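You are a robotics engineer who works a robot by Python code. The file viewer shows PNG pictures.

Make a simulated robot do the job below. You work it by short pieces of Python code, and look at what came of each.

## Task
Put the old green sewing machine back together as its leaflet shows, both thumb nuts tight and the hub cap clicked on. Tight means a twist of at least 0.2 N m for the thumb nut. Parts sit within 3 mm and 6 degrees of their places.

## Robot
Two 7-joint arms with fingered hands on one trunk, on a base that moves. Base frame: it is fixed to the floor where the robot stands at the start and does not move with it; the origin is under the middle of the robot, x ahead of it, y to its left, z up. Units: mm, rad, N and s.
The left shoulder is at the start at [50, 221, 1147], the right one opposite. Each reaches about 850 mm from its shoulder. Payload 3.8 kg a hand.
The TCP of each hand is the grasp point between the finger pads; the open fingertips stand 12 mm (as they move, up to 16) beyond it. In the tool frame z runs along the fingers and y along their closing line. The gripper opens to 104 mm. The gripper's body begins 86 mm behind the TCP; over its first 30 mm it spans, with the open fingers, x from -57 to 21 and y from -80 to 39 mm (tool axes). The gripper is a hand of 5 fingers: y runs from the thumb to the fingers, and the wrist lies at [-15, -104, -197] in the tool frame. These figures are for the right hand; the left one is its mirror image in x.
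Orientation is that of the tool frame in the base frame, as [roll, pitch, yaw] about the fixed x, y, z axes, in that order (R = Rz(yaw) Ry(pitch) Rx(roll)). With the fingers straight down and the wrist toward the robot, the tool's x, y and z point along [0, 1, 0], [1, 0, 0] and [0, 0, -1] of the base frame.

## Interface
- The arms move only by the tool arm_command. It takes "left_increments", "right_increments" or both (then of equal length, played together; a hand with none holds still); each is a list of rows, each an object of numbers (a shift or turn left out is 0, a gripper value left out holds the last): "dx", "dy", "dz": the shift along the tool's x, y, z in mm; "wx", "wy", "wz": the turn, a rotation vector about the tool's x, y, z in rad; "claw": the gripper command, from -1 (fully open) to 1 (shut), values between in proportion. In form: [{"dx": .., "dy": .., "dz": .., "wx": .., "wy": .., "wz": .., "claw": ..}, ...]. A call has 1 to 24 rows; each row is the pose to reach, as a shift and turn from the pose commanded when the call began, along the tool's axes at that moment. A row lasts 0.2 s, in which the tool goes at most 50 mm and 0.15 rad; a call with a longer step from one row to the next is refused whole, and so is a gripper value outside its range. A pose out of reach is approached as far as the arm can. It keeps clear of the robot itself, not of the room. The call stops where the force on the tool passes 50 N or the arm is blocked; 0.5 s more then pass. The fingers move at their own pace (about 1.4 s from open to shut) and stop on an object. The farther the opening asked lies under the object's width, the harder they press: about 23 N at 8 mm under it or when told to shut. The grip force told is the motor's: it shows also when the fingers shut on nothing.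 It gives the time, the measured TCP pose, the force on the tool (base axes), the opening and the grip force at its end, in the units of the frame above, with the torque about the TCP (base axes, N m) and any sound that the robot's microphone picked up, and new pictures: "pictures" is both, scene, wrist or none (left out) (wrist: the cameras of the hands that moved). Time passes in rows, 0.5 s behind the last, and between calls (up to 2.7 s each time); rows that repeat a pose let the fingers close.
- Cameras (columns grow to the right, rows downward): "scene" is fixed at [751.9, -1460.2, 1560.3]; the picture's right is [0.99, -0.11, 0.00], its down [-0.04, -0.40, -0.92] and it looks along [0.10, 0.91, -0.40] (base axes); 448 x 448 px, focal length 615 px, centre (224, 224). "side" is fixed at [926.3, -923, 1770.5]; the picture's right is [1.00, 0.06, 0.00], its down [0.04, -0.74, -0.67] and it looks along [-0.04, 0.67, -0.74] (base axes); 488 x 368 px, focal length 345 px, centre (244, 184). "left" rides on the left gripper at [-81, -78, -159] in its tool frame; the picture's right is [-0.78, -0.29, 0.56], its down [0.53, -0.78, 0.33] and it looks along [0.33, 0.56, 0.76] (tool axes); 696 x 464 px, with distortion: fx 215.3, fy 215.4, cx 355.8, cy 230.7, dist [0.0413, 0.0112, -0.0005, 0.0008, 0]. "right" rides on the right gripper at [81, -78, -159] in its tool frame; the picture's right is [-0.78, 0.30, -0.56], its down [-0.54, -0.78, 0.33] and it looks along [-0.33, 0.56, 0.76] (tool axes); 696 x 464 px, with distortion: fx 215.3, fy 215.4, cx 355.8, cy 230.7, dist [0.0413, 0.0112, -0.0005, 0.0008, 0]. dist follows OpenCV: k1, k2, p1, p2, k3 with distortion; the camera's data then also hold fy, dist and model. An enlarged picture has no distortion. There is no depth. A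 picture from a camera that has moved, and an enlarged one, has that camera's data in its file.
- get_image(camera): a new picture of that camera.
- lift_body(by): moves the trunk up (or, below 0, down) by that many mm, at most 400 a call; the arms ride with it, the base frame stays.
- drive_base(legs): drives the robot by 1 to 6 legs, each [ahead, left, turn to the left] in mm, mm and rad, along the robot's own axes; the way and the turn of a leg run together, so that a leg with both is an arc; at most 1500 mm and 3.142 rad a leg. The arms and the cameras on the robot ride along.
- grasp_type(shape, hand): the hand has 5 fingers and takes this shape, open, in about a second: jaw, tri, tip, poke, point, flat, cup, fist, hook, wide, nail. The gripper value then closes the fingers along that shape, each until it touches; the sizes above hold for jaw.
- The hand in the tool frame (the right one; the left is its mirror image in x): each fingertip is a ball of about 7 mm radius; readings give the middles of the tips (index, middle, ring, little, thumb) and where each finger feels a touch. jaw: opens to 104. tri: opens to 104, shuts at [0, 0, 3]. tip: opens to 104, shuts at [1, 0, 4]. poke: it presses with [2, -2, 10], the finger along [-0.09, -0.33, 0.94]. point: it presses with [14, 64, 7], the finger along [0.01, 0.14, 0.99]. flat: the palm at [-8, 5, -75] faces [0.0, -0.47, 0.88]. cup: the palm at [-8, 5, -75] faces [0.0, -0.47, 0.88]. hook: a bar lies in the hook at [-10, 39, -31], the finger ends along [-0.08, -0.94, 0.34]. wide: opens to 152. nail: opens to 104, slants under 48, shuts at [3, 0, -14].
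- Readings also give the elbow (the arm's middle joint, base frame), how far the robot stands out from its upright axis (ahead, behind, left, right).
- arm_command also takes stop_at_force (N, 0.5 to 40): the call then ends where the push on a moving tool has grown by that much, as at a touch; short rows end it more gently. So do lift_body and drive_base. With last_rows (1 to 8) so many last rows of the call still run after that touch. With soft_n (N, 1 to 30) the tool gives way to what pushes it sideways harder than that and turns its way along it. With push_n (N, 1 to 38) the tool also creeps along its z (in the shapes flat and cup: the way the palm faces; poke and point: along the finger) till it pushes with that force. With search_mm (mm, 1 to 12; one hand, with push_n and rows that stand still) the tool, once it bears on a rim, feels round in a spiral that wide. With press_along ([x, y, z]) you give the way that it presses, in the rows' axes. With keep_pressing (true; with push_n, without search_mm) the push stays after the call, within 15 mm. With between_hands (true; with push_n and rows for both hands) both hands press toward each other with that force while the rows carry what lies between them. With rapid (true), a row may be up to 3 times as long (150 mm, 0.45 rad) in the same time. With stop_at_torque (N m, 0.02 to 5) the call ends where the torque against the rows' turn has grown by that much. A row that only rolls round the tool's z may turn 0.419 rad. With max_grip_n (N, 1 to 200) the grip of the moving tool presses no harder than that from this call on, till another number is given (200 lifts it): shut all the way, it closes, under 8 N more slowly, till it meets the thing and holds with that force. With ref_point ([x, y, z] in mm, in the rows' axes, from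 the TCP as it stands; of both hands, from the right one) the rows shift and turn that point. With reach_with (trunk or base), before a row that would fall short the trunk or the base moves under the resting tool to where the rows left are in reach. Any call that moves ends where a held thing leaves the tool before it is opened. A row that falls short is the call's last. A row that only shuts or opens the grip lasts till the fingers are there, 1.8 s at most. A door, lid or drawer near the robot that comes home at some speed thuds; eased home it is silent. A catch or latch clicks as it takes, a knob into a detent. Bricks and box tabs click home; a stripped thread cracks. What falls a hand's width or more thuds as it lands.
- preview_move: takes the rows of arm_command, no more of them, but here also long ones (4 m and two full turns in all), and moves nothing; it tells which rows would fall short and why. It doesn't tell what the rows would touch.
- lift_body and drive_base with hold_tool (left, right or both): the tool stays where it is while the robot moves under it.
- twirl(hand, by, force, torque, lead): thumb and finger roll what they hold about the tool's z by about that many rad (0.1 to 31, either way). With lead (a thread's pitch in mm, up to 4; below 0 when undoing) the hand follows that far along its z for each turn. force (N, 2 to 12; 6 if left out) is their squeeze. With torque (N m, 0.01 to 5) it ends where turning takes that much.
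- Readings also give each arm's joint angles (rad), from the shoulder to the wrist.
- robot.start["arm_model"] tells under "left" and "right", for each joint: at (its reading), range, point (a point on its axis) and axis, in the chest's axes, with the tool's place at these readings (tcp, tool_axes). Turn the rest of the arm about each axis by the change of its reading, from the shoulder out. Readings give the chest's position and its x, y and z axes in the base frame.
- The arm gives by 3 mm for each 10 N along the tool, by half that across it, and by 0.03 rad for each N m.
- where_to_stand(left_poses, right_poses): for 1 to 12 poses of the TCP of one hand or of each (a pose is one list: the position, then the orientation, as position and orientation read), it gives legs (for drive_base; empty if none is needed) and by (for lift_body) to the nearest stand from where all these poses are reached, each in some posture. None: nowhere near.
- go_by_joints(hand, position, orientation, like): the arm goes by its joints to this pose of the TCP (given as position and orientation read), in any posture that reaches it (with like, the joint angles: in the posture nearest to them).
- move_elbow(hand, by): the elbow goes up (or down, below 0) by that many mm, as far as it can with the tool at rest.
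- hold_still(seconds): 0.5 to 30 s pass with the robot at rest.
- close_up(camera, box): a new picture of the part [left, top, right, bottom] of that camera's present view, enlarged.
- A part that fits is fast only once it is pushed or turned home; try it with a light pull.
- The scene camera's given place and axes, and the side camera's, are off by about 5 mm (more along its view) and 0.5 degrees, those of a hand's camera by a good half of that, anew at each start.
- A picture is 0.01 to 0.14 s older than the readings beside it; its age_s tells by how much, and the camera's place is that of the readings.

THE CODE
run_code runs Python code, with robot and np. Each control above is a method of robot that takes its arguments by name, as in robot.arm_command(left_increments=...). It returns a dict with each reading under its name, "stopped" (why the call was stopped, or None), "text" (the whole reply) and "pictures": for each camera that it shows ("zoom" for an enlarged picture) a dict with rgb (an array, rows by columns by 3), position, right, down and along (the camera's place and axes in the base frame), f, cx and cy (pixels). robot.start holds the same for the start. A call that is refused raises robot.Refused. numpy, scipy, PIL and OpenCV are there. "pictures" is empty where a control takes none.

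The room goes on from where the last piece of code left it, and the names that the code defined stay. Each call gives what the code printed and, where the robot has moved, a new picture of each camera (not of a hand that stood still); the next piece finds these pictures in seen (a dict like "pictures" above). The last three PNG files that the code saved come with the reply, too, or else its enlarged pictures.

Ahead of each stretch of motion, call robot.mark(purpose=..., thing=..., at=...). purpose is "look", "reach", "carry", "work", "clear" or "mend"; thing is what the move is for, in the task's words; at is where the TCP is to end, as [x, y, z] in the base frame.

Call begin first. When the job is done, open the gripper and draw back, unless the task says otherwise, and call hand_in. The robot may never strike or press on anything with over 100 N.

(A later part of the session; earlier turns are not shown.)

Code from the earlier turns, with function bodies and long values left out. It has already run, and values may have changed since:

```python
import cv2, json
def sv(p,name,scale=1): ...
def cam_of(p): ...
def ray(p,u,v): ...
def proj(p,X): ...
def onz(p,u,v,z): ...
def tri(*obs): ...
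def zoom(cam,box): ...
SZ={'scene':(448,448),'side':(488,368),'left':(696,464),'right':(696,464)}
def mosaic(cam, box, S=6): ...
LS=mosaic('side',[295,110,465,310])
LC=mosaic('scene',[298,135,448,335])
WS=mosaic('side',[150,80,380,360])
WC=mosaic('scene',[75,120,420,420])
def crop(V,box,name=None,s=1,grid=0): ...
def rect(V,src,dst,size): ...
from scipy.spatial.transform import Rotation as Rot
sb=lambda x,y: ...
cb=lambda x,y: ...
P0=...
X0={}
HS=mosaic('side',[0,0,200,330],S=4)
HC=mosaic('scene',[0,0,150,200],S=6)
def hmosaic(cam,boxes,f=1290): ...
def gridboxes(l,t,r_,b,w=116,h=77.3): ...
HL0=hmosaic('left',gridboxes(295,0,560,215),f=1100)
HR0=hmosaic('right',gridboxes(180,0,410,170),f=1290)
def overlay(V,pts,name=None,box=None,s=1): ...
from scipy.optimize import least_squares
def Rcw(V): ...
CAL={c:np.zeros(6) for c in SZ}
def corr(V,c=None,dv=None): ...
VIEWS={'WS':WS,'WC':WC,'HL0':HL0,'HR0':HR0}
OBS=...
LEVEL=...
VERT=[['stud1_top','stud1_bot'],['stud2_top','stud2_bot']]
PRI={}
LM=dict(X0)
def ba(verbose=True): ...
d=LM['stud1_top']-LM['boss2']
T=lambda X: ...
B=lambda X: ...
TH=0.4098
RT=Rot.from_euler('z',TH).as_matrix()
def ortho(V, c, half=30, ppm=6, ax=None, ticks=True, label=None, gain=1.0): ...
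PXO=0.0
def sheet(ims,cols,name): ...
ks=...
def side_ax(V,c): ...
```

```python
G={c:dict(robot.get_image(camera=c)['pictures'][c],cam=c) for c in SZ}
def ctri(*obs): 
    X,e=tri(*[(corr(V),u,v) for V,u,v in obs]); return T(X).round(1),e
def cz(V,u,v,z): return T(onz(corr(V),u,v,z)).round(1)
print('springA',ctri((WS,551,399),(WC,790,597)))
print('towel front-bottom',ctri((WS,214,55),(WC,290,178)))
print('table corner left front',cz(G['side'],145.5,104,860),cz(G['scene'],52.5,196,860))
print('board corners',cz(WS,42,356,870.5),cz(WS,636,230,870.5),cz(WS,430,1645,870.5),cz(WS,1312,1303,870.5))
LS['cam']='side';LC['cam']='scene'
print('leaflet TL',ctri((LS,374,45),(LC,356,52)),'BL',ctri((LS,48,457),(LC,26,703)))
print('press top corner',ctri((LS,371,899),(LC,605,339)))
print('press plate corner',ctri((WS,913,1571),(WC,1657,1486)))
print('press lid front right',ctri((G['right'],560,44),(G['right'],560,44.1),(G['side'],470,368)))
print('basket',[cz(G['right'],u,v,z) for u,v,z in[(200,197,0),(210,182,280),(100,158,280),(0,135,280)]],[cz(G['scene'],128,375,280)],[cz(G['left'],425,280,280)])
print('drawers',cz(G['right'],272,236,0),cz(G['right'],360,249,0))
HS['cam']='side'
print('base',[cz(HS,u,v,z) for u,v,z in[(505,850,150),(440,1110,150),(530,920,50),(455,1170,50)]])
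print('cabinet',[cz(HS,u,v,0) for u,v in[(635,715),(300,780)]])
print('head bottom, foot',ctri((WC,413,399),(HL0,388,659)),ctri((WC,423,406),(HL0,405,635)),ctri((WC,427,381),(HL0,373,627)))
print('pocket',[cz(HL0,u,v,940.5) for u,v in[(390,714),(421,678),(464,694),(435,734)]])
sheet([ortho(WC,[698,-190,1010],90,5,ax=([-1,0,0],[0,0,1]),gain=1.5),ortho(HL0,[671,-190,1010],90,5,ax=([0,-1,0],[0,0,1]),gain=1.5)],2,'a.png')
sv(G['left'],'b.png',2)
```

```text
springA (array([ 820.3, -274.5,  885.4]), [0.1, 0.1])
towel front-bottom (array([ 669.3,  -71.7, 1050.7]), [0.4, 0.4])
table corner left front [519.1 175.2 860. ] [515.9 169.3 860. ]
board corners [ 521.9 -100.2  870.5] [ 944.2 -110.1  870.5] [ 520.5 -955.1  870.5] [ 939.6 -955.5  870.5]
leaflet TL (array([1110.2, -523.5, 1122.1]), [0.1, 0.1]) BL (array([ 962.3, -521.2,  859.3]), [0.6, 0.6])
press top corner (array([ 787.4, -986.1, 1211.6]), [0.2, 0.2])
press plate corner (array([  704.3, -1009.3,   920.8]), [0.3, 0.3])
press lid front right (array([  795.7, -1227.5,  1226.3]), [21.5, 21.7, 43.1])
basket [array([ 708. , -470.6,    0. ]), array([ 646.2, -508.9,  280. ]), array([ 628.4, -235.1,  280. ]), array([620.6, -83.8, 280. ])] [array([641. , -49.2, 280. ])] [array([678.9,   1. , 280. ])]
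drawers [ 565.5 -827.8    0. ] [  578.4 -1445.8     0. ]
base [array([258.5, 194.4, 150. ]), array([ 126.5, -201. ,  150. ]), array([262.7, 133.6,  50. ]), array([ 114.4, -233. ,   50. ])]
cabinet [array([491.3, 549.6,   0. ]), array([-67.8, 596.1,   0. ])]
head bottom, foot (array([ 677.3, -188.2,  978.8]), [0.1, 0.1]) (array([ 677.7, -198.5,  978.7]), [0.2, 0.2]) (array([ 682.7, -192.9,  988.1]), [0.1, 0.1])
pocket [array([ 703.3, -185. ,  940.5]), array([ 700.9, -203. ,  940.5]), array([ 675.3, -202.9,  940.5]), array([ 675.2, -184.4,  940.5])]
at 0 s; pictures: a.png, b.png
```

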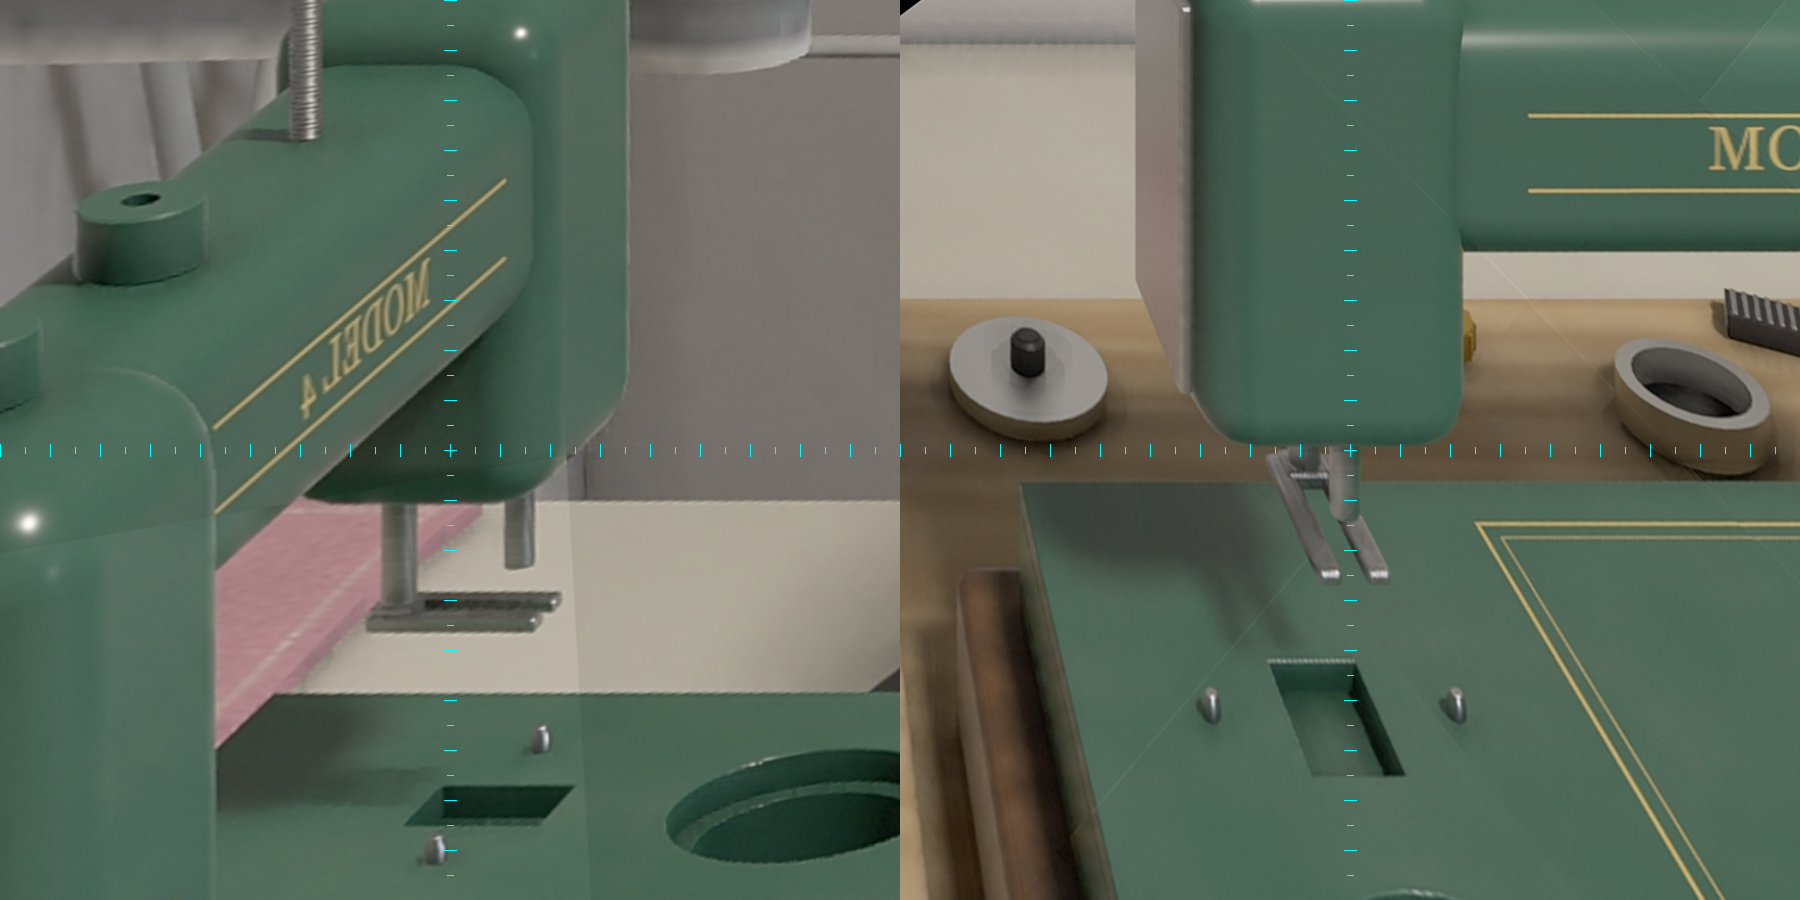

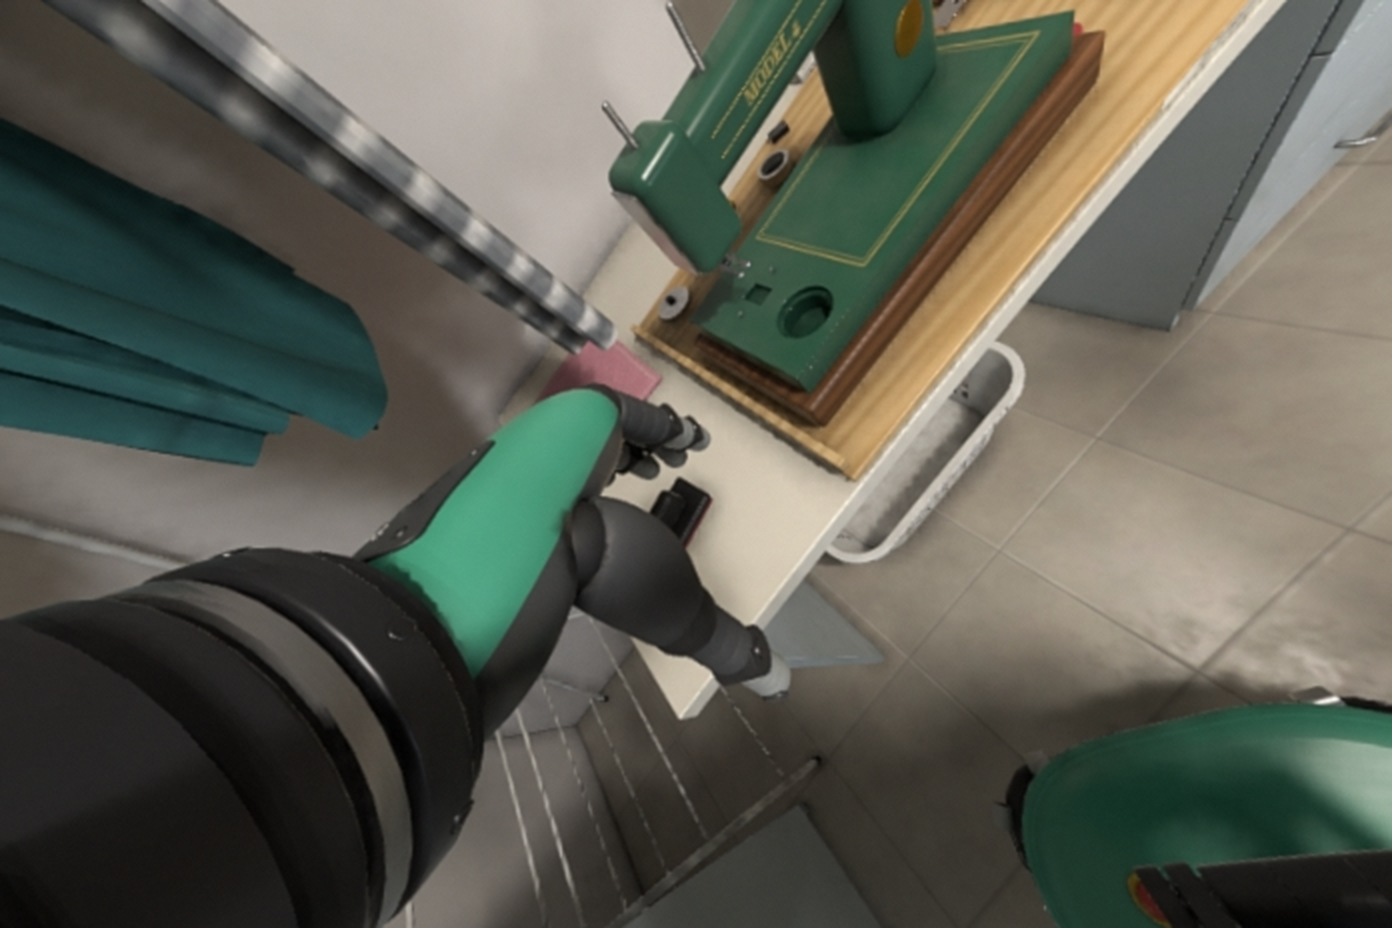

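```python
AM=robot.start['arm_model']
def rodr(a,t):
    K=np.array([[0,-a[2],a[1]],[a[2],0,-a[0]],[-a[1],a[0],0]]);return np.eye(3)+np.sin(t)*K+(1-np.cos(t))*K@K
ARM={}
for h in('left','right'):
    m=AM[h];ax=np.array(m['axis']);ax/=np.linalg.norm(ax,axis=1)[:,None]
    U,_,Vt=np.linalg.svd(np.array(m['tool_axes']).T)
    ARM[h]=dict(q0=np.array(m['at']),lim=np.array(m['range']),P=np.array(m['point']),A=ax,tcp=np.array(m['tcp']),R=U@Vt)
def fk(h,q):
    m=ARM[h];R=np.eye(3);t=np.zeros(3);P=[];A=[]
    for i in range(7):
        P.append(R@m['P'][i]+t);A.append(R@m['A'][i])
        Ri=rodr(m['A'][i],q[i]-m['q0'][i]);t=t+R@(m['P'][i]-Ri@m['P'][i]);R=R@Ri
    return R@m['tcp']+t,R@m['R'],np.array(P),np.array(A)
def pose(r,h): return np.array(r[h+'_position'],float),Rot.from_euler('xyz',r[h+'_orientation']).as_matrix()
def chest(r):
    U,_,Vt=np.linalg.svd(np.array(r['chest axes']).T);return np.array(r['chest position']),U@Vt
r=robot.start;cp,cR=chest(r)
for h in ARM:
    p,R,P,A=fk(h,r[h+'_joint angles']);print(cp+cR@p,pose(r,h)[0],(cR@R).round(3),(P@cR.T+cp).round())
# body
def bz(V,u,v,z): return onz(corr(V),u,v,z).round()
print('estop',tri((corr(HS),396,880),(corr(G['left']),1148/2,900/2)))
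print('wheel FL roller',tri((corr(HS),503,850),(corr(G['left']),1010/2,815/2)))
print([bz(HS,u,v,z) for u,v,z in[(508,900,200),(480,1020,200),(440,1110,200),(185,510,850),(55,700,850)]])
for y,pts in((110,[(305,645),(385,808),(185,505)]),(-110,[(225,805),(315,965),(55,700)])):
    for u,v in pts:
        o,d=ray(corr(HS),u,v);print(y,(o+d*(y-o[1])/d[1]).round())
p,R=pose(r,'left');HC['cam']='scene'
sheet([ortho(HC,T(p+R@[0,0,-80]),130,4,ax=(T(R[:,1]),T(-R[:,2])),gain=1.6)],1,'a.png')
def Rtool(psi,tilt=0,pitch=0,h='right'):
    # table frame; psi: heading of tool y; tilt>0: little finger up (about the closing line); pitch>0: fingers point forward (about tool x)
    psi,tilt,pitch=np.radians([psi,tilt,pitch])
    y=np.array([np.cos(psi),np.sin(psi),0]);z=np.array([0,0,-1.]);R=np.array([np.cross(y,z),y,z]).T
    s=-1 if h=='right' else 1
    return R@Rot.from_rotvec([0,s*tilt,0]).as_matrix()@Rot.from_rotvec([-pitch,0,0]).as_matrix()
print(Rtool(90,45).round(2),Rtool(0,0,20).round(2))
def rpy(Rt): return Rot.from_matrix(RT@Rt).as_euler('xyz').tolist()
def P6(p,Rt): return B(p).tolist()+rpy(Rt)
for nm,ps in {'race':[P6([872,-378,885],Rtool(80))],'race+well':[P6([872,-378,885],Rtool(80)),P6([624,-193,950],Rtool(60,20))],'cover':[P6([891,-165,885],Rtool(80))]}.items():
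    print(nm,robot.where_to_stand(right_poses=ps)['text'])
```

```text
[ 433.07577044  161.13477308 1077.28871526] [ 434.5  161.5 1076.5] [[ 0.     1.     0.001]
 [ 1.    -0.     0.   ]
 [ 0.     0.001 -1.   ]] [[  50.  153. 1147.]
 [  50.  222. 1147.]
 [ 105.  283. 1116.]
 [ 253.  415. 1061.]
 [ 297.  344. 1131.]
 [ 328.  176. 1274.]
 [ 362.  176. 1231.]]
[ 402.11449083 -547.52843111 1062.30104276] [ 401.5 -547.  1060.6] [[-0.     1.     0.001]
 [ 1.     0.    -0.001]
 [-0.001  0.001 -1.   ]] [[  50. -151. 1147.]
 [  50. -220. 1147.]
 [  42. -301. 1115.]
 [  46. -499. 1056.]
 [ 128. -539. 1116.]
 [ 298. -562. 1260.]
 [ 331. -562. 1216.]]
estop (array([ 79.76932493, 145.8171607 , 254.63855653]), [3.8, 3.8])
wheel FL roller (array([168.60343852, 260.0261651 , 177.73057256]), [1.4, 1.4])
[array([212., 158., 200.]), array([230., -31., 200.]), array([ 219., -158.,  200.]), array([ 22., 190., 850.]), array([ 25., -90., 850.])]
110 [140. 110. 734.]
110 [138. 110. 456.]
110 [ 89. 110. 922.]
-110 [ 145. -110.  730.]
-110 [ 131. -110.  444.]
-110 [  47. -110.  872.]
[[-0.71  0.    0.71]
 [ 0.    1.   -0.  ]
 [-0.71  0.   -0.71]] [[ 0.    0.94  0.34]
 [ 1.    0.    0.  ]
 [ 0.    0.34 -0.94]]
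race legs: [[375.0, -75.0, 0.0], [0.0, 0.0, 0.262]]
by: -100.0
race+well legs: [[375.0, -150.0, 0.0], [0.0, 0.0, 0.524]]
by: -100.0
cover legs: [[300.0, 75.0, 0.0], [0.0, 0.0, 0.524]]
by: -100.0
at 0 s; pictures: scene, side, a.png
```

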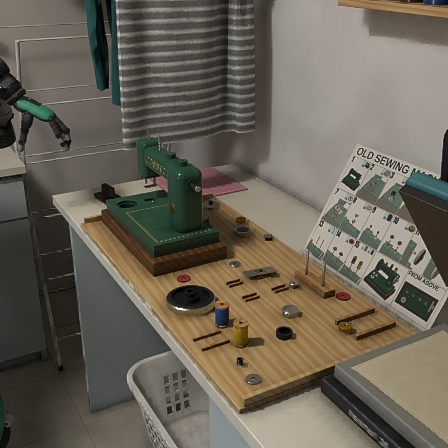

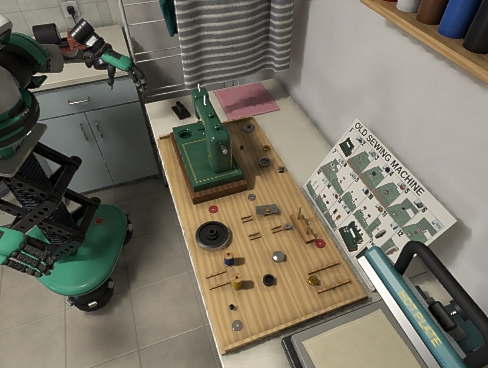

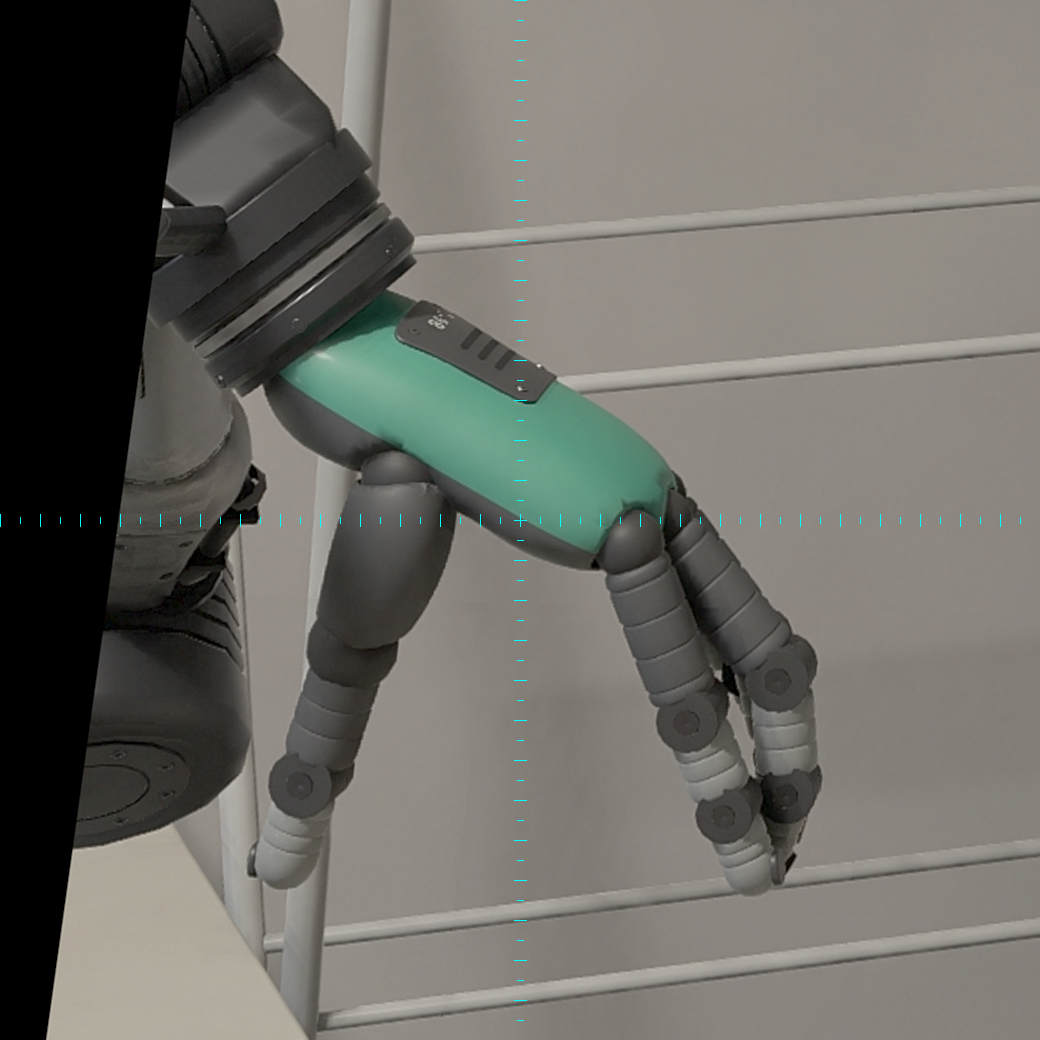

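```python
robot.mark(purpose='reach',thing='steel hook ring (leaflet step 2)',at=B([872,-378,885]).round().tolist())
r=robot.grasp_type(shape='tip',hand='right'); print(r['text']); LAST=r
sv(zoom('right',[280,160,480,380]),'a.png',1.5)
sv(zoom('side',[0,210,75,290]),'b.png',2)
```

```text
clock: 0.9
left_position: [434.4, 161.5, 1076.6]
left_orientation: [-3.139, 0.0, 1.571]
left_wrist_force: [0.3, -0.1, 0.4]
left_torque: [0.01, -0.02, 0.0]
left_opening: 103.5
left_finger_force: 0.0
left_shape: jaw
left_fingertips: [[-5.8, 58.3, 2.7], [10.4, 59.0, 4.1], [28.1, 60.2, 0.3], [43.5, 57.1, -18.1], [-0.1, -59.6, 2.1]]
left_joint angles: [1.197, 0.778, -0.569, 2.299, 0.991, -2.011, 0.984]
left_elbow: [254.7, 414.0, 1062.5]
right_position: [401.4, -547.0, 1060.6]
right_orientation: [3.141, 0.001, 1.57]
right_wrist_force: [-0.3, -0.1, -0.2]
right_torque: [0.02, -0.01, 0.01]
right_opening: 103.4
right_finger_force: 0.0
right_shape: tip
right_fingertips: [[0.3, 58.0, 3.6], [-8.3, -4.0, -42.1], [-24.9, -7.9, -51.1], [-37.4, -8.5, -55.8], [0.4, -59.4, 1.6]]
right_joint angles: [-0.099, 1.18, 0.93, 1.782, 1.333, -1.625, -0.106]
right_elbow: [47.8, -500.9, 1057.8]
trunk travel left (down, up): [-225.0, 231.0]
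robot x, y, heading: [-0.6, 3.2, 0.001]
stands out: [510.0, 316.0, 490.0, 611.0]
chest position: [10.8, 0.6, 1152.6]
chest axes: [[0.99, 0.0, -0.141], [0.0, 1.0, 0.0001], [0.141, -0.0001, 0.99]]
at 1 s; pictures: scene, side, a.png, b.png
```

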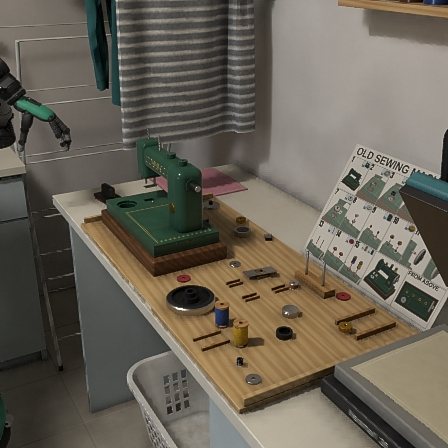

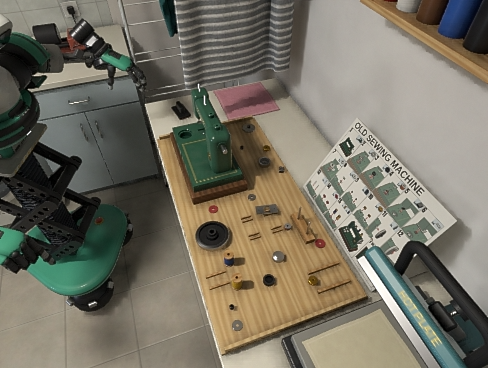

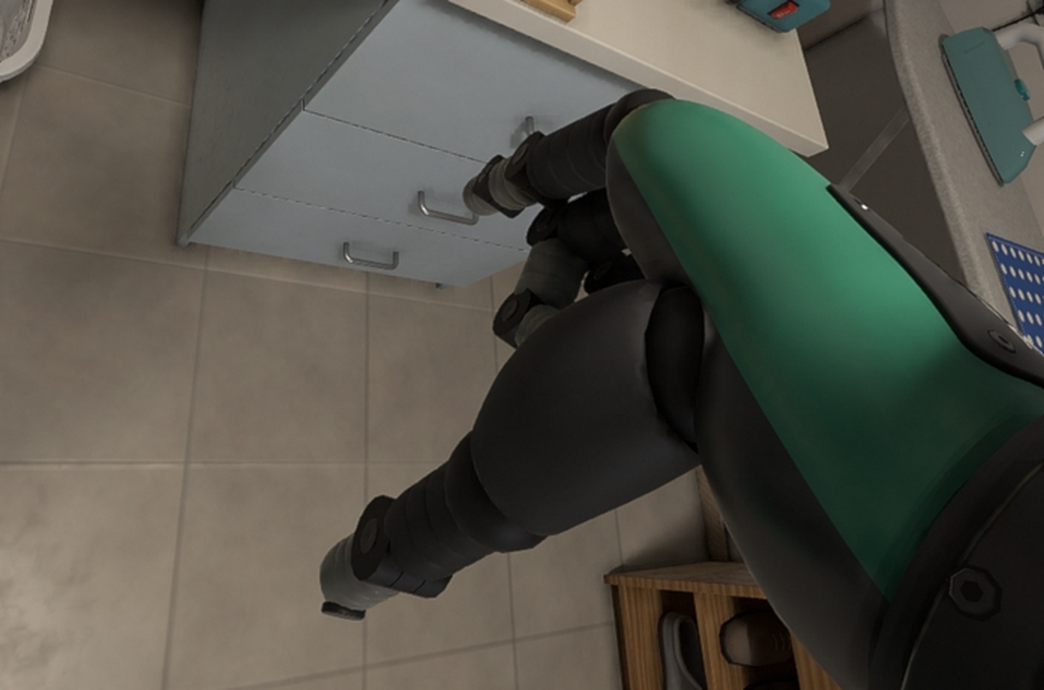

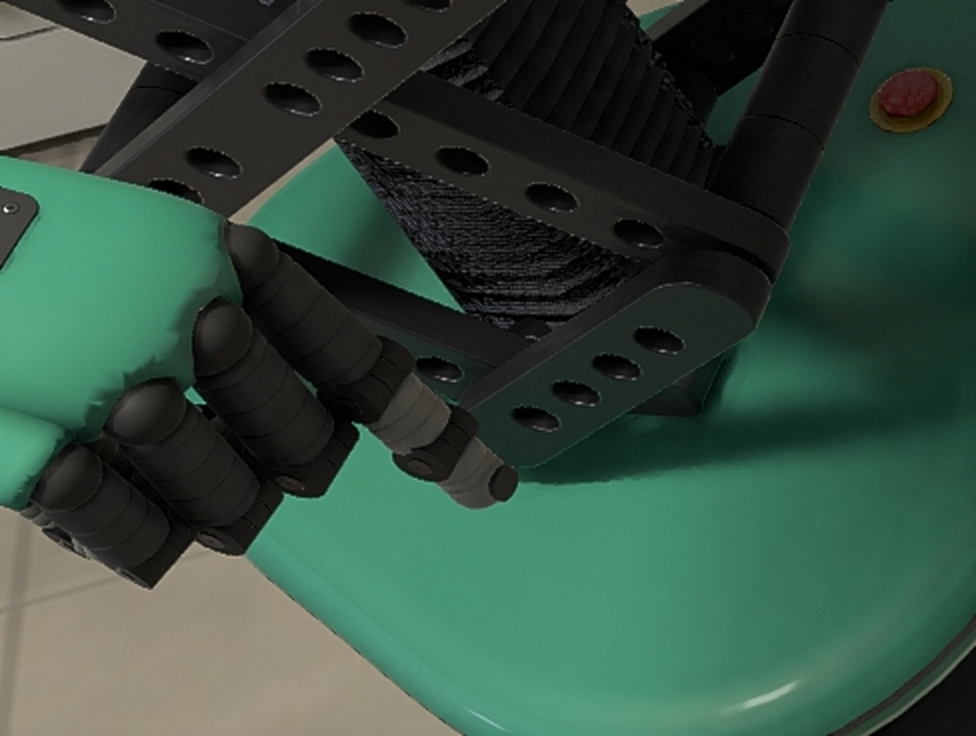

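```python
# ---- world (table frame): rounded boxes lo,hi,r
WORLD={
'table':([518,-1450,800],[1150,175,860],0),'board':([521,-955,850],[942,-105,870.5],0),
'wood':([572,-484,860],[769,-122,916],2),'bed':([586.6,-463,900],[754.6,-139,940.5],0),
'pillar':([663,-436,930],[733,-358,1095.5],16),'arm':([673,-380,1045],[723,-200,1095.5],12),'head':([668,-215,1002],[728,-157,1105.5],11),
'foot':([676.5,-201.5,976],[716,-185.5,980.5],0),'needle':([679,-197,986],[713,-190,1005],0),
'stud1':([695,-191,1100],[701,-185,1135],0),'stud2':([695,-261,1090],[701,-255,1133],0),
'boss1':([687,-337,1090],[709,-315,1107],3),'boss2':([687,-402,1090],[709,-380,1107],3),'shaft':([691,-465,1052],[706,-430,1066],3),
'towel':([665,-82,1045],[1100,-30,1900],0),'pressbase':([640,-1350,850],[1100,-975,925],0),'presslid':([740,-1300,1060],[1150,-975,1420],0),
'ledgeR':([525,-952,860],[938,-940,884],0),'ledgeL':([525,-116,860],[938,-104,884],0),'shelf':([950,-1200,1480],[1200,-300,1800],0),'wall':([1130,-2000,0],[1300,500,2500],0),
'stamp':([590,-10,850],[660,110,910],0),
'holder':([854,-752,860],[888,-631,888],0),'pinA':([867,-665,880],[874,-659,946],0),'pinB':([867,-724,880],[874,-717,946],0),
'wheel':([546,-675,860],[649,-572,892],8),'wheelhub':([585,-636,860],[610,-611,903],3),
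'blue':([603,-739,860],[632,-710,919],5),'yellow':([601,-814,860],[630,-785,919],5),
}
def sdf(P,skip=()):
    ks=[k for k in WORLD if k not in skip]
    lo=np.array([WORLD[k][0] for k in ks],float);hi=np.array([WORLD[k][1] for k in ks],float);rr=np.array([WORLD[k][2] for k in ks],float)
    q=np.abs(P[:,None,:]-(lo+hi)/2)-((hi-lo)/2-rr[:,None])
    d=np.linalg.norm(np.maximum(q,0),axis=2)+np.minimum(q.max(2),0)-rr
    n=np.array([-263,0,148.])/301.8; dl=(P-[962,0,859])@n; s=(P-[962,0,859])@np.array([148,0,263.])/301.8
    dl=np.sqrt(np.maximum(dl,0)**2+np.maximum(np.abs(P[:,1]+740)-222,0)**2+np.maximum(s-305,0)**2)
    return np.c_[d,dl],ks+['leaflet']
def seg(a,b,ra,rb,step=8):
    a,b=np.array(a,float),np.array(b,float);n=max(2,int(np.linalg.norm(b-a)/step)+1);t=np.linspace(0,1,n)
    return np.c_[a+t[:,None]*(b-a),ra+t*(rb-ra)]
def handmodel(h,w):
    y=w/2+7; S=[];L=[]
    def add(n,s): S.append(s);L.extend([n]*len(s))
    pip=[7,22+y*0.42,-30-0*y];dip=[3,y+4+ (59-y)*0.1,-10]
    add('index',np.r_[seg([12,30,-76],pip,10,9),seg(pip,dip,9,8)]);add('tips',np.r_[seg(dip,[0,y,3.6],8,7),seg([2,-y-(59-y)*0.18+3,-13],[0,-y,2.5],8,7)])
    m=[6,-22-y*0.36,-50]
    add('thumb',np.r_[seg([9,-31,-85],m,15,14),seg(m,[2,-y-(59-y)*0.18+3,-13],11,8)])
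    for nm,pts in(('middle',[[-10,34,-80],[-10,37,-33],[-9,12,-30],[-8,-4,-42]]),('ring',[[-30,30,-80],[-28,31,-36],[-26,6,-37],[-25,-8,-51]]),('little',[[-48,22,-76],[-44,20,-40],[-40,2,-43],[-37,-8,-56]])):
        add(nm,np.r_[seg(pts[0],pts[1],10,9),seg(pts[1],pts[2],9,8),seg(pts[2],pts[3],8,7)])
    for x in(8,-9,-26,-42): add('palm',seg([x,20,-85],[x*0.6-7,-45,-117],16,16,12))
    add('flange',seg([-15,-62,-141],[-15,-85,-172],32,40,12));add('wrist',np.array([[-15,-104,-197,58.]]))
    add('cam',seg([81,-80,-163],[30,-80,-163],22,12,15))
    S=np.concatenate(S)
    if h=='left': S[:,0]*=-1
    return S,np.array(L)
def clearance(h,p,Rt,w=30,skip=(),top=4,notips=True):
    S,L=handmodel(h,w); d,ks=sdf(p+S[:,:3]@Rt.T,skip); d=d-S[:,3:4]; out={}
    for nm in np.unique(L):
        dd=d[L==nm].min(0)
        for k,v in zip(ks,dd):
            if nm=='tips' and notips and k in('board','bed','table'): continue
            out[nm+'/'+k]=round(float(v),1)
    return sorted(out.items(),key=lambda kv:kv[1])[:top]
CH0=chest(robot.start)
def chest_at(X,Y,head,lift):  # table frame
    Rz=Rot.from_euler('z',np.radians(head)).as_matrix(); return np.array([X,Y,0])+Rz@[11.5,0,1152.6+lift],Rz@Rot.from_euler('y',0.1415).as_matrix()
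def ik(h,p,R,q,it=60,pull=None):
    q=np.array(q,float);lim=ARM[h]['lim']
    for _ in range(it):
        pp,RR,P,A=fk(h,q);e=np.r_[(p-pp)/300,Rot.from_matrix(R@RR.T).as_rotvec()]
        if np.abs(e).max()<2e-4: return q,True
        J=np.r_[np.cross(A,pp-P).T/300,A.T];dq=J.T@np.linalg.solve(J@J.T+1e-3*np.eye(6),e)
        fr=~(((q<=lim[:,0]+1e-6)&(dq<0))|((q>=lim[:,1]-1e-6)&(dq>0)))
        if not fr.all(): J=J*fr;dq=J.T@np.linalg.solve(J@J.T+1e-3*np.eye(6),e)
        q=np.clip(q+dq*min(1,0.4/max(np.abs(dq).max(),1e-9)),lim[:,0],lim[:,1])
    return q,False
def armclear(h,q,C,skip=()):
    p,R,P,A=fk(h,q);P=P@C[1].T+C[0]
    S=np.r_[seg(P[1],P[3],45,45,25),[[*P[3],62]],seg(P[3],P[4],52,48,25),seg(P[4],P[5],48,42,25)]
    d,ks=sdf(S[:,:3],skip);d=d-S[:,3:4];i=np.unravel_index(d.argmin(),d.shape);return round(float(d.min())),ks[i[1]]
rng=np.random.default_rng(0)
def solutions(h,p,Rt,C,n=8):
    pc=C[1].T@(np.asarray(p,float)-C[0]);Rc=C[1].T@Rt;out=[];lim=ARM[h]['lim'];s=1 if h=='right' else -1
    for i in range(n):
        q0=np.array([rng.uniform(0,1.6),rng.uniform(.2,1.4),s*rng.uniform(.2,1.6),1.4,s*rng.uniform(0.3,1.8),-1.2,-s*rng.uniform(-.5,1.5)])
        q,ok=ik(h,pc,Rc,q0,40)
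        if ok: out.append((round(float(np.minimum(q-lim[:,0],lim[:,1]-q).min()),2),armclear(h,q,C),q.round(2),(C[0]+C[1]@fk(h,q)[2][3]).round()))
    return sorted(out,key=lambda o:-min(o[0]*150,o[1][0]))
KEY={'race':([872,-378,888],(70,0)),'race2':([872,-378,888],(70,20)),'well':([624.5,-193,951],(70,20)),'well0':([624.5,-193,951],(0,0)),'well30':([624.5,-193,951],(30,0)),'well60':([624.5,-193,951],(60,0)),'well90':([624.5,-193,951],(90,0)),
'case':([704,-817,885],(0,0)),'bobbin':([830,-670,884],(50,0)),'dog':([918,-433,880],(-27,-35)),'pocket':([686,-193.5,950],(-90,-35)),'plate':([794,-585,884],(-12,-38)),'pins':([689,-193.5,950],(-90,-38)),
'cover':([891,-165,888],(75,0)),'cover2':([891,-165,888],(70,20)),'springA':([820,-274,884],(90,0)),'nutA':([908,-310,882],(80,0)),'discB':([580,-903,877],(0,0)),'nutB':([818,-862,882],(0,0)),'feltB':([899,-758,877],(0,0)),'stud1':([698,-188,1150],(45,0)),'spool':([698,-326,1215],(45,0))}
for k,(p,a) in KEY.items(): print(k,a,clearance('right',np.array(p),Rtool(*a),{'plate':70,'pins':70}.get(k,44 if k[:4] in('race','well') else 20)))
for st in[(315,-300,0,130),(315,-130,0,130)]:
    C=chest_at(*st);print(st)
    for k,(p,a) in KEY.items():
        s=solutions('right',p,Rtool(*a),C,6);print('  ',k,s[0] if s else None)
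```

```text
race (70, 0) [('cam/pillar', 13.8), ('index/board', 19.5), ('thumb/board', 22.5), ('index/table', 30.0)]
race2 (70, 20) [('cam/pillar', -34.3), ('wrist/pillar', 4.9), ('index/board', 17.9), ('thumb/board', 21.0)]
well (70, 20) [('little/head', 3.3), ('index/bed', 10.9), ('palm/head', 10.9), ('little/needle', 13.6)]
well0 (0, 0) [('middle/head', -1.3), ('index/head', 2.6), ('middle/foot', 6.5), ('palm/head', 7.5)]
well30 (30, 0) [('ring/head', -7.5), ('palm/head', -4.7), ('middle/head', -1.6), ('little/head', 1.7)]
well60 (60, 0) [('little/head', -19.1), ('palm/head', -18.9), ('ring/head', -7.5), ('little/needle', -3.9)]
well90 (90, 0) [('little/head', -14.5), ('palm/head', -14.5), ('palm/arm', -3.2), ('flange/arm', 2.3)]
case (0, 0) [('index/board', 16.5), ('thumb/board', 19.5), ('index/table', 27.0), ('thumb/table', 30.0)]
bobbin (50, 0) [('ring/pinA', -9.7), ('middle/pinA', 2.1), ('index/holder', 3.7), ('tips/holder', 3.7)]
dog (-27, -35) [('little/board', 8.0), ('index/board', 11.4), ('thumb/board', 13.3), ('ring/board', 13.9)]
pocket (-90, -35) [('thumb/head', -1.2), ('index/head', 7.5), ('thumb/foot', 7.6), ('little/bed', 8.0)]
plate (-12, -38) [('little/board', 8.9), ('index/board', 15.2), ('ring/board', 15.6), ('thumb/board', 17.0)]
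pins (-90, -38) [('thumb/head', 1.1), ('little/bed', 4.9), ('middle/foot', 7.8), ('palm/head', 10.3)]
cover (75, 0) [('index/board', 19.5), ('index/ledgeL', 19.7), ('tips/ledgeL', 19.7), ('thumb/board', 22.5)]
cover2 (70, 20) [('cam/head', -10.3), ('cam/needle', 6.0), ('index/board', 17.9), ('index/ledgeL', 18.3)]
springA (90, 0) [('cam/pillar', -8.3), ('cam/arm', -4.3), ('index/board', 15.5), ('thumb/board', 18.5)]
nutA (80, 0) [('index/board', 13.5), ('thumb/board', 16.5), ('index/table', 24.0), ('thumb/table', 27.0)]
discB (0, 0) [('index/board', 8.5), ('thumb/board', 11.5), ('index/table', 19.0), ('ring/ledgeR', 21.4)]
nutB (0, 0) [('index/board', 13.5), ('thumb/board', 16.5), ('index/table', 24.0), ('thumb/table', 27.0)]
feltB (0, 0) [('thumb/holder', -3.5), ('tips/holder', -3.5), ('index/board', 8.5), ('thumb/board', 11.5)]
stud1 (45, 0) [('tips/stud1', 10.1), ('index/stud1', 24.8), ('thumb/stud1', 25.0), ('tips/head', 33.9)]
spool (45, 0) [('tips/stud2', 88.1), ('index/stud2', 95.2), ('tips/boss1', 97.6), ('tips/boss2', 107.5)]
(315, -300, 0, 130)
   race (0.69, (25, 'shaft'), array([ 0.72,  0.29, -0.49,  1.34,  0.98, -1.31, -0.86]), array([ 542., -592., 1053.]))
   race2 (0.67, (-15, 'shaft'), array([ 0.49,  0.27, -0.43,  1.63,  0.64, -1.16, -0.92]), array([ 489., -586., 1019.]))
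   well (0.3, (103, 'arm'), array([ 0.19,  0.1 , -1.  ,  2.22, -0.07, -1.45, -0.32]), array([ 396., -525.,  985.]))
   well0 (0.05, (60, 'bed'), array([ 0.72,  0.09, -1.39,  2.06, -0.06, -1.96,  1.37]), array([ 530., -517., 1034.]))
   well30 (0.34, (75, 'bed'), array([ 0.5 ,  0.19, -1.18,  2.18, -0.01, -1.64,  0.73]), array([ 479., -549., 1008.]))
   well60 (0.34, (65, 'arm'), array([ 0.35,  0.17, -0.94,  2.17,  0.29, -1.49,  0.04]), array([ 444., -547.,  996.]))
   well90 (0.4, (24, 'arm'), array([ 0.36,  0.06, -0.77,  2.04,  0.62, -1.61, -0.57]), array([ 449., -519.,  996.]))
   case (0.72, (123, 'yellow'), array([-0.4 ,  0.77,  0.57,  1.79,  1.06, -0.97, -0.28]), array([ 285., -735., 1094.]))
   bobbin (0.7, (98, 'blue'), array([ 0.39,  0.72, -0.03,  1.4 ,  1.24, -1.3 , -1.  ]), array([ 449., -712., 1071.]))
   dog (0.26, (1, 'shaft'), array([ 0.3 , -0.15,  0.06,  1.62,  0.07, -0.94,  0.56]), array([ 441., -480.,  996.]))
   pocket None
   plate (0.67, (62, 'blue'), array([-0.04,  0.31,  0.31,  1.84,  0.94, -1.06,  0.13]), array([ 345., -618., 1001.]))
   pins None
   cover (0.24, (-48, 'pillar'), array([ 1.08, -0.16, -0.84,  0.71,  1.02, -1.03, -0.8 ]), array([ 608., -453., 1126.]))
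   cover2 (0.14, (-57, 'arm'), array([ 0.7 , -0.27, -0.54,  1.13,  0.23, -1.03, -0.77]), array([ 533., -430., 1054.]))
   springA (0.51, (-45, 'shaft'), array([ 0.73,  0.1 , -0.58,  1.31,  0.94, -1.42, -1.03]), array([ 548., -535., 1047.]))
   nutA (0.43, (-23, 'shaft'), array([ 0.93,  0.03, -0.47,  0.91,  0.92, -1.31, -1.11]), array([ 592., -517., 1090.]))
   discB (0.64, (156, 'ledgeR'), array([-0.24,  0.39,  1.05,  1.68,  1.03, -1.37, -0.89]), array([ 283., -655., 1030.]))
   nutB (0.66, (59, 'presslid'), array([ 0.56,  0.32,  0.78,  1.26,  0.4 , -1.35, -0.85]), array([ 496., -633., 1039.]))
   feltB (0.96, (88, 'blue'), array([ 0.49,  0.62,  0.02,  1.25,  0.71, -1.04, -0.23]), array([ 476., -692., 1065.]))
   stud1 (0.31, (84, 'pillar'), array([ 1.3 ,  0.19, -1.03,  2.05,  0.88, -1.69,  0.73]), array([ 639., -552., 1174.]))
   spool (0.26, (192, 'pillar'), array([ 1.33,  0.58, -0.73,  2.26,  1.26, -1.75,  0.61]), array([ 611., -664., 1203.]))
(315, -130, 0, 130)
   race (0.0, (54, 'pillar'), array([ 1.9 , -0.12,  2.56,  1.25,  1.56,  1.15,  0.78]), array([ 657., -333., 1307.]))
   race2 (0.9, (-32, 'shaft'), array([ 0.43,  0.63, -0.27,  1.59,  1.08, -1.11, -1.17]), array([ 463., -515., 1054.]))
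   well None
   well0 None
   well30 None
   well60 (0.04, (65, 'arm'), array([-0.05,  0.43, -0.36,  2.47,  0.61, -1.49, -0.34]), array([ 343., -463., 1007.]))
   well90 (0.21, (25, 'arm'), array([ 0.09,  0.3 , -0.3 ,  2.31,  0.89, -1.76, -0.85]), array([ 380., -430.,  995.]))
   case (0.64, (116, 'yellow'), array([ 0.39,  0.65,  0.92,  1.03,  0.71, -1.37, -1.06]), array([ 437., -546., 1070.]))
   bobbin (0.52, (126, 'pinB'), array([ 0.84,  0.74,  0.14,  0.6 ,  1.09, -1.49, -1.59]), array([ 525., -550., 1132.]))
   dog (0.81, (-2, 'shaft'), array([ 0.31,  0.41,  0.04,  1.51,  0.63, -0.87,  0.55]), array([ 440., -467., 1018.]))
   pocket (0.01, (63, 'towel'), array([-0.33, -0.39, -0.71,  2.07, -1.43, -1.56,  2.03]), array([ 267., -222., 1033.]))
   plate (0.82, (73, 'blue'), array([ 0.12,  0.55,  0.5 ,  1.38,  1.28, -1.18, -0.22]), array([ 387., -516., 1036.]))
   pins (0.12, (68, 'towel'), array([-0.25, -0.28, -0.75,  2.06, -1.36, -1.63,  2.11]), array([ 281., -251., 1014.]))
   cover (0.42, (-54, 'arm'), array([ 0.77,  0.02, -0.29,  1.15,  0.75, -1.41, -1.04]), array([ 560., -349., 1057.]))
   cover2 (0.39, (-47, 'arm'), array([ 0.5 , -0.01, -0.29,  1.51,  0.43, -1.22, -1.05]), array([ 496., -339., 1014.]))
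   springA (0.6, (-49, 'pillar'), array([ 0.71,  0.55, -0.59,  1.42,  1.33, -1.41, -1.19]), array([ 525., -490., 1073.]))
   nutA (0.54, (-53, 'pillar'), array([ 0.88,  0.3 , -0.32,  0.96,  1.06, -1.47, -1.33]), array([ 576., -429., 1087.]))
   discB (0.53, (156, 'ledgeR'), array([ 0.38,  0.91,  1.24,  0.56,  0.67, -1.39, -1.46]), array([ 412., -599., 1128.]))
   nutB None
   feltB None
   stud1 (0.14, (103, 'pillar'), array([ 1.12,  0.77, -0.72,  2.37,  1.19, -1.59,  0.52]), array([ 563., -541., 1171.]))
   spool (0.2, (268, 'boss2'), array([-0.  ,  1.78,  0.57,  2.31,  1.96, -1.09,  0.07]), array([ 401., -634., 1348.]))
at 1 s; pictures: none, as the robot has not moved
```

```python
def sweep(h,p,Rt,C,q0=None,step=0.12):
    pc=C[1].T@(np.asarray(p,float)-C[0]);Rc=C[1].T@Rt;lim=ARM[h]['lim'];s=1 if h=='right' else -1
    seeds=[q0] if q0 is not None else [[.3,.7,s*.2,1.5,s*1.1,-1.2,-s*.5],[.8,1.6,s*1.2,1.4,s*1.2,-.8,0],[0,.2,-s*.5,1.8,0,-1.3,s*1.]]
    for q in seeds:
        q,ok=ik(h,pc,Rc,q,60)
        if ok: break
    if not ok: return []
    out=[q]
    for sg in(1,-1):
        qq=q.copy();prev=None;L=[]
        for i in range(40):
            pp,RR,P,A=fk(h,qq);J=np.r_[np.cross(A,pp-P).T/300,A.T];n=np.linalg.svd(J)[2][-1]
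            if prev is None: n=n*np.sign(n[np.abs(n).argmax()])*sg
            elif n@prev<0: n=-n
            prev=n;q2=qq+step*n
            if (q2<lim[:,0]).any() or (q2>lim[:,1]).any(): break
            qq,ok=ik(h,pc,Rc,q2,10)
            if not ok: break
            L.append(qq)
        out=out+L if sg==1 else L[::-1]+out
    return [(round(float(np.minimum(q-lim[:,0],lim[:,1]-q).min()),2),armclear(h,q,C),q.round(2),(C[0]+C[1]@fk(h,q)[2][3]).round()) for q in out]
def best(h,p,Rt,C):
    s=sweep(h,p,Rt,C)
    return max(s,key=lambda o:min(o[0]*150,o[1][0])) if s else None
K2={'cover':([891,-165,888],(75,0)),'cover50':([891,-165,888],(50,0)),'cover100':([891,-165,888],(100,0)),'cover30':([891,-165,888],(30,0)),'springA':([820,-274,884],(100,-15)),'springA2':([820,-274,884],(70,-20)),'springA3':([820,-274,884],(40,-25)),'nutA':([908,-310,882],(70,0)),'nutA2':([908,-310,882],(30,0)),'race':([872,-378,888],(70,0)),'race3':([872,-378,888],(110,15)),'dog':([918,-433,880],(-27,-35))}
for k,(p,a) in K2.items(): print(k,a,clearance('right',np.array(p),Rtool(*a),20))
for st in[(325,-300,0,230),(325,-150,0,230),(325,-300,20,230),(325,-150,20,150)]:
    C=chest_at(*st);print(st)
    for k,(p,a) in K2.items(): print('  ',k,best('right',p,Rtool(*a),C))
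```

```text
cover (75, 0) [('index/board', 19.5), ('index/ledgeL', 19.7), ('tips/ledgeL', 19.7), ('thumb/board', 22.5)]
cover50 (50, 0) [('index/board', 19.5), ('thumb/board', 22.5), ('index/ledgeL', 23.1), ('tips/ledgeL', 23.1)]
cover100 (100, 0) [('index/board', 19.5), ('index/ledgeL', 20.4), ('tips/ledgeL', 20.4), ('thumb/board', 22.5)]
cover30 (30, 0) [('index/board', 19.5), ('thumb/board', 22.5), ('wrist/head', 26.1), ('wrist/arm', 27.4)]
springA (100, -15) [('index/board', 15.9), ('thumb/board', 18.6), ('index/table', 26.4), ('thumb/table', 29.1)]
springA2 (70, -20) [('index/board', 15.9), ('thumb/board', 18.4), ('index/table', 26.4), ('cam/pillar', 26.8)]
springA3 (40, -25) [('cam/arm', 10.8), ('wrist/pillar', 11.6), ('index/board', 15.8), ('thumb/board', 18.1)]
nutA (70, 0) [('index/board', 13.5), ('thumb/board', 16.5), ('index/table', 24.0), ('thumb/table', 27.0)]
nutA2 (30, 0) [('index/board', 13.5), ('thumb/board', 16.5), ('index/table', 24.0), ('thumb/table', 27.0)]
race (70, 0) [('cam/pillar', 13.8), ('index/board', 19.5), ('thumb/board', 22.5), ('index/table', 30.0)]
race3 (110, 15) [('index/board', 18.4), ('thumb/board', 21.5), ('index/table', 28.9), ('thumb/table', 32.0)]
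dog (-27, -35) [('little/board', 8.0), ('index/board', 11.4), ('thumb/board', 13.3), ('ring/board', 13.9)]
(325, -300, 0, 230)
   cover None
   cover50 (0.23, (33, 'boss1'), array([ 1.37, -0.18, -2.18,  0.66,  1.8 , -0.33, -0.  ]), array([ 636., -446., 1265.]))
   cover100 None
   cover30 (0.17, (25, 'arm'), array([ 1.44, -0.23, -2.35,  0.77,  1.18, -0.4 ,  1.09]), array([ 639., -433., 1283.]))
   springA None
   springA2 (0.28, (39, 'pillar'), array([ 1.33,  0.2 , -2.02,  0.85,  2.58, -0.7 , -1.07]), array([ 642., -552., 1257.]))
   springA3 (0.09, (11, 'pillar'), array([ 1.44,  0.33, -2.21,  1.21,  2.78, -0.17, -0.73]), array([ 644., -594., 1284.]))
   nutA (0.44, (60, 'pillar'), array([ 1.34,  0.17, -2.  ,  0.72,  2.42, -0.55, -1.18]), array([ 644., -544., 1260.]))
   nutA2 (0.22, (33, 'pillar'), array([ 1.54,  0.16, -2.35,  1.11,  0.86, -0.29,  1.25]), array([ 660., -546., 1307.]))
   race (0.57, (80, 'pillar'), array([ 1.39,  0.47, -2.  ,  1.11,  2.28, -0.46, -1.1 ]), array([ 631., -630., 1281.]))
   race3 (0.65, (91, 'pillar'), array([ 1.24,  0.44, -1.7 ,  0.95,  2.21, -0.83, -1.93]), array([ 620., -619., 1248.]))
   dog (0.39, (28, 'shaft'), array([ 1.21,  0.64, -1.9 ,  1.35, -0.04, -0.54,  2.61]), array([ 590., -673., 1247.]))
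(325, -150, 0, 230)
   cover (0.38, (54, 'boss1'), array([ 1.39,  0.22, -2.06,  0.84,  2.49, -0.55, -1.25]), array([ 647., -410., 1273.]))
   cover50 (0.34, (46, 'arm'), array([ 1.51,  0.27, -2.23,  1.12,  1.7 , -0.2 ,  0.  ]), array([ 654., -426., 1300.]))
   cover100 None
   cover30 (0.21, (32, 'arm'), array([ 1.58,  0.21, -2.35,  1.23,  0.71, -0.34,  1.4 ]), array([ 661., -410., 1318.]))
   springA (0.29, (44, 'pillar'), array([ 1.33,  0.28, -2.03,  0.6 ,  2.57, -1.2 , -1.7 ]), array([ 638., -426., 1257.]))
   springA2 (0.19, (30, 'pillar'), array([ 1.36,  0.51, -2.05,  0.96,  2.67, -0.82, -1.31]), array([ 623., -490., 1273.]))
   springA3 (0.01, (1, 'pillar'), array([ 1.41,  0.68, -2.13,  1.26,  2.85, -0.38, -1.05]), array([ 602., -535., 1289.]))
   nutA (0.38, (45, 'pillar'), array([ 1.32,  0.48, -1.91,  0.82,  2.48, -0.67, -1.44]), array([ 623., -482., 1265.]))
   nutA2 (0.2, (30, 'pillar'), array([ 1.58,  0.51, -2.37,  1.24,  0.89, -0.13,  1.02]), array([ 636., -494., 1321.]))
   race (0.48, (62, 'pillar'), array([ 1.3 ,  0.73, -1.83,  1.04,  2.38, -0.68, -1.46]), array([ 589., -545., 1275.]))
   race3 (0.51, (66, 'pillar'), array([ 1.23,  0.64, -1.68,  0.84,  2.36, -1.02, -2.23]), array([ 596., -523., 1257.]))
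   dog (0.17, (16, 'shaft'), array([ 1.2 ,  0.88, -1.9 ,  1.26, -0.33, -0.24,  2.83]), array([ 551., -579., 1267.]))
(325, -300, 20, 230)
   cover (0.52, (79, 'pillar'), array([ 1.41,  0.4 , -2.04,  1.06,  2.06, -0.33, -0.64]), array([ 726., -485., 1282.]))
   cover50 (0.43, (62, 'arm'), array([ 1.47,  0.41, -2.13,  1.24,  0.83, -0.35,  1.  ]), array([ 730., -486., 1295.]))
   cover100 (0.58, (75, 'boss2'), array([ 1.28,  0.29, -1.77,  0.71,  2.28, -0.77, -1.4 ]), array([ 711., -454., 1251.]))
   cover30 (0.28, (41, 'arm'), array([ 1.56,  0.3 , -2.29,  1.29,  0.64, -0.57,  1.65]), array([ 733., -455., 1313.]))
   springA (0.5, (77, 'pillar'), array([ 1.28,  0.63, -1.84,  1.08,  2.36, -0.87, -1.33]), array([ 712., -552., 1264.]))
   springA2 (0.4, (62, 'pillar'), array([ 1.32,  0.78, -1.96,  1.33,  2.46, -0.47, -0.96]), array([ 705., -594., 1280.]))
   springA3 (0.53, (21, 'pillar'), array([ 1.32,  0.89, -2.04,  1.56,  1.25, -0.06,  0.65]), array([ 694., -624., 1287.]))
   nutA (0.64, (86, 'pillar'), array([ 1.34,  0.79, -1.93,  1.27,  2.08, -0.33, -0.83]), array([ 706., -596., 1285.]))
   nutA2 (0.33, (43, 'pillar'), array([ 1.52,  0.73, -2.23,  1.5 ,  0.41, -0.47,  1.57]), array([ 721., -580., 1315.]))
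   race (0.63, (87, 'pillar'), array([ 1.33,  1.03, -1.94,  1.49,  2.04, -0.3 , -0.88]), array([ 677., -659., 1302.]))
   race3 (0.72, (104, 'pillar'), array([ 1.05,  1.01, -1.53,  1.38,  2.14, -0.66, -1.82]), array([ 661., -660., 1267.]))
   dog (0.31, (31, 'shaft'), array([ 0.78,  1.12, -1.48,  1.63, -0.22, -0.64,  2.7 ]), array([ 622., -692., 1255.]))
(325, -150, 20, 150)
   cover (0.44, (68, 'pillar'), array([ 1.66,  0.93, -2.13,  1.55,  2.06, -0.4 , -0.74]), array([ 705., -479., 1271.]))
   cover50 (0.38, (53, 'pillar'), array([ 1.7 ,  0.95, -2.19,  1.72,  0.96, -0.37,  0.7 ]), array([ 702., -486., 1278.]))
   cover100 (0.55, (75, 'boss2'), array([ 1.52,  0.85, -1.93,  1.32,  2.31, -0.77, -1.38]), array([ 712., -459., 1247.]))
   cover30 (0.27, (37, 'arm'), array([ 1.78,  0.88, -2.3 ,  1.8 ,  0.58, -0.59,  1.44]), array([ 712., -469., 1291.]))
   springA (0.43, (63, 'pillar'), array([ 1.57,  1.08, -2.06,  1.43,  2.44, -0.99, -1.45]), array([ 680., -517., 1261.]))
   springA2 (0.29, (44, 'pillar'), array([ 1.68,  1.21, -2.24,  1.59,  2.57, -0.66, -1.14]), array([ 655., -547., 1275.]))
   springA3 (0.05, (7, 'pillar'), array([ 1.88,  1.33, -2.51,  1.79,  2.7 , -0.25, -0.88]), array([ 628., -572., 1288.]))
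   nutA (0.43, (65, 'pillar'), array([ 1.64,  1.21, -2.14,  1.5 ,  2.36, -0.5 , -1.19]), array([ 656., -547., 1273.]))
   nutA2 (0.22, (26, 'pillar'), array([ 1.81,  1.26, -2.35,  1.78,  0.75, -0.36,  0.97]), array([ 646., -557., 1287.]))
   race (0.56, (72, 'pillar'), array([ 1.5 ,  1.45, -1.97,  1.6 ,  2.3 , -0.59, -1.28]), array([ 602., -589., 1273.]))
   race3 (0.55, (82, 'pillar'), array([ 1.  ,  1.39, -1.39,  1.48,  2.32, -0.91, -2.04]), array([ 605., -583., 1249.]))
   dog (0.17, (22, 'shaft'), array([ 0.74,  1.56, -1.42,  1.75, -0.3 , -0.34,  2.84]), array([ 569., -606., 1272.]))
at 1 s; pictures: none, as the robot has not moved
```

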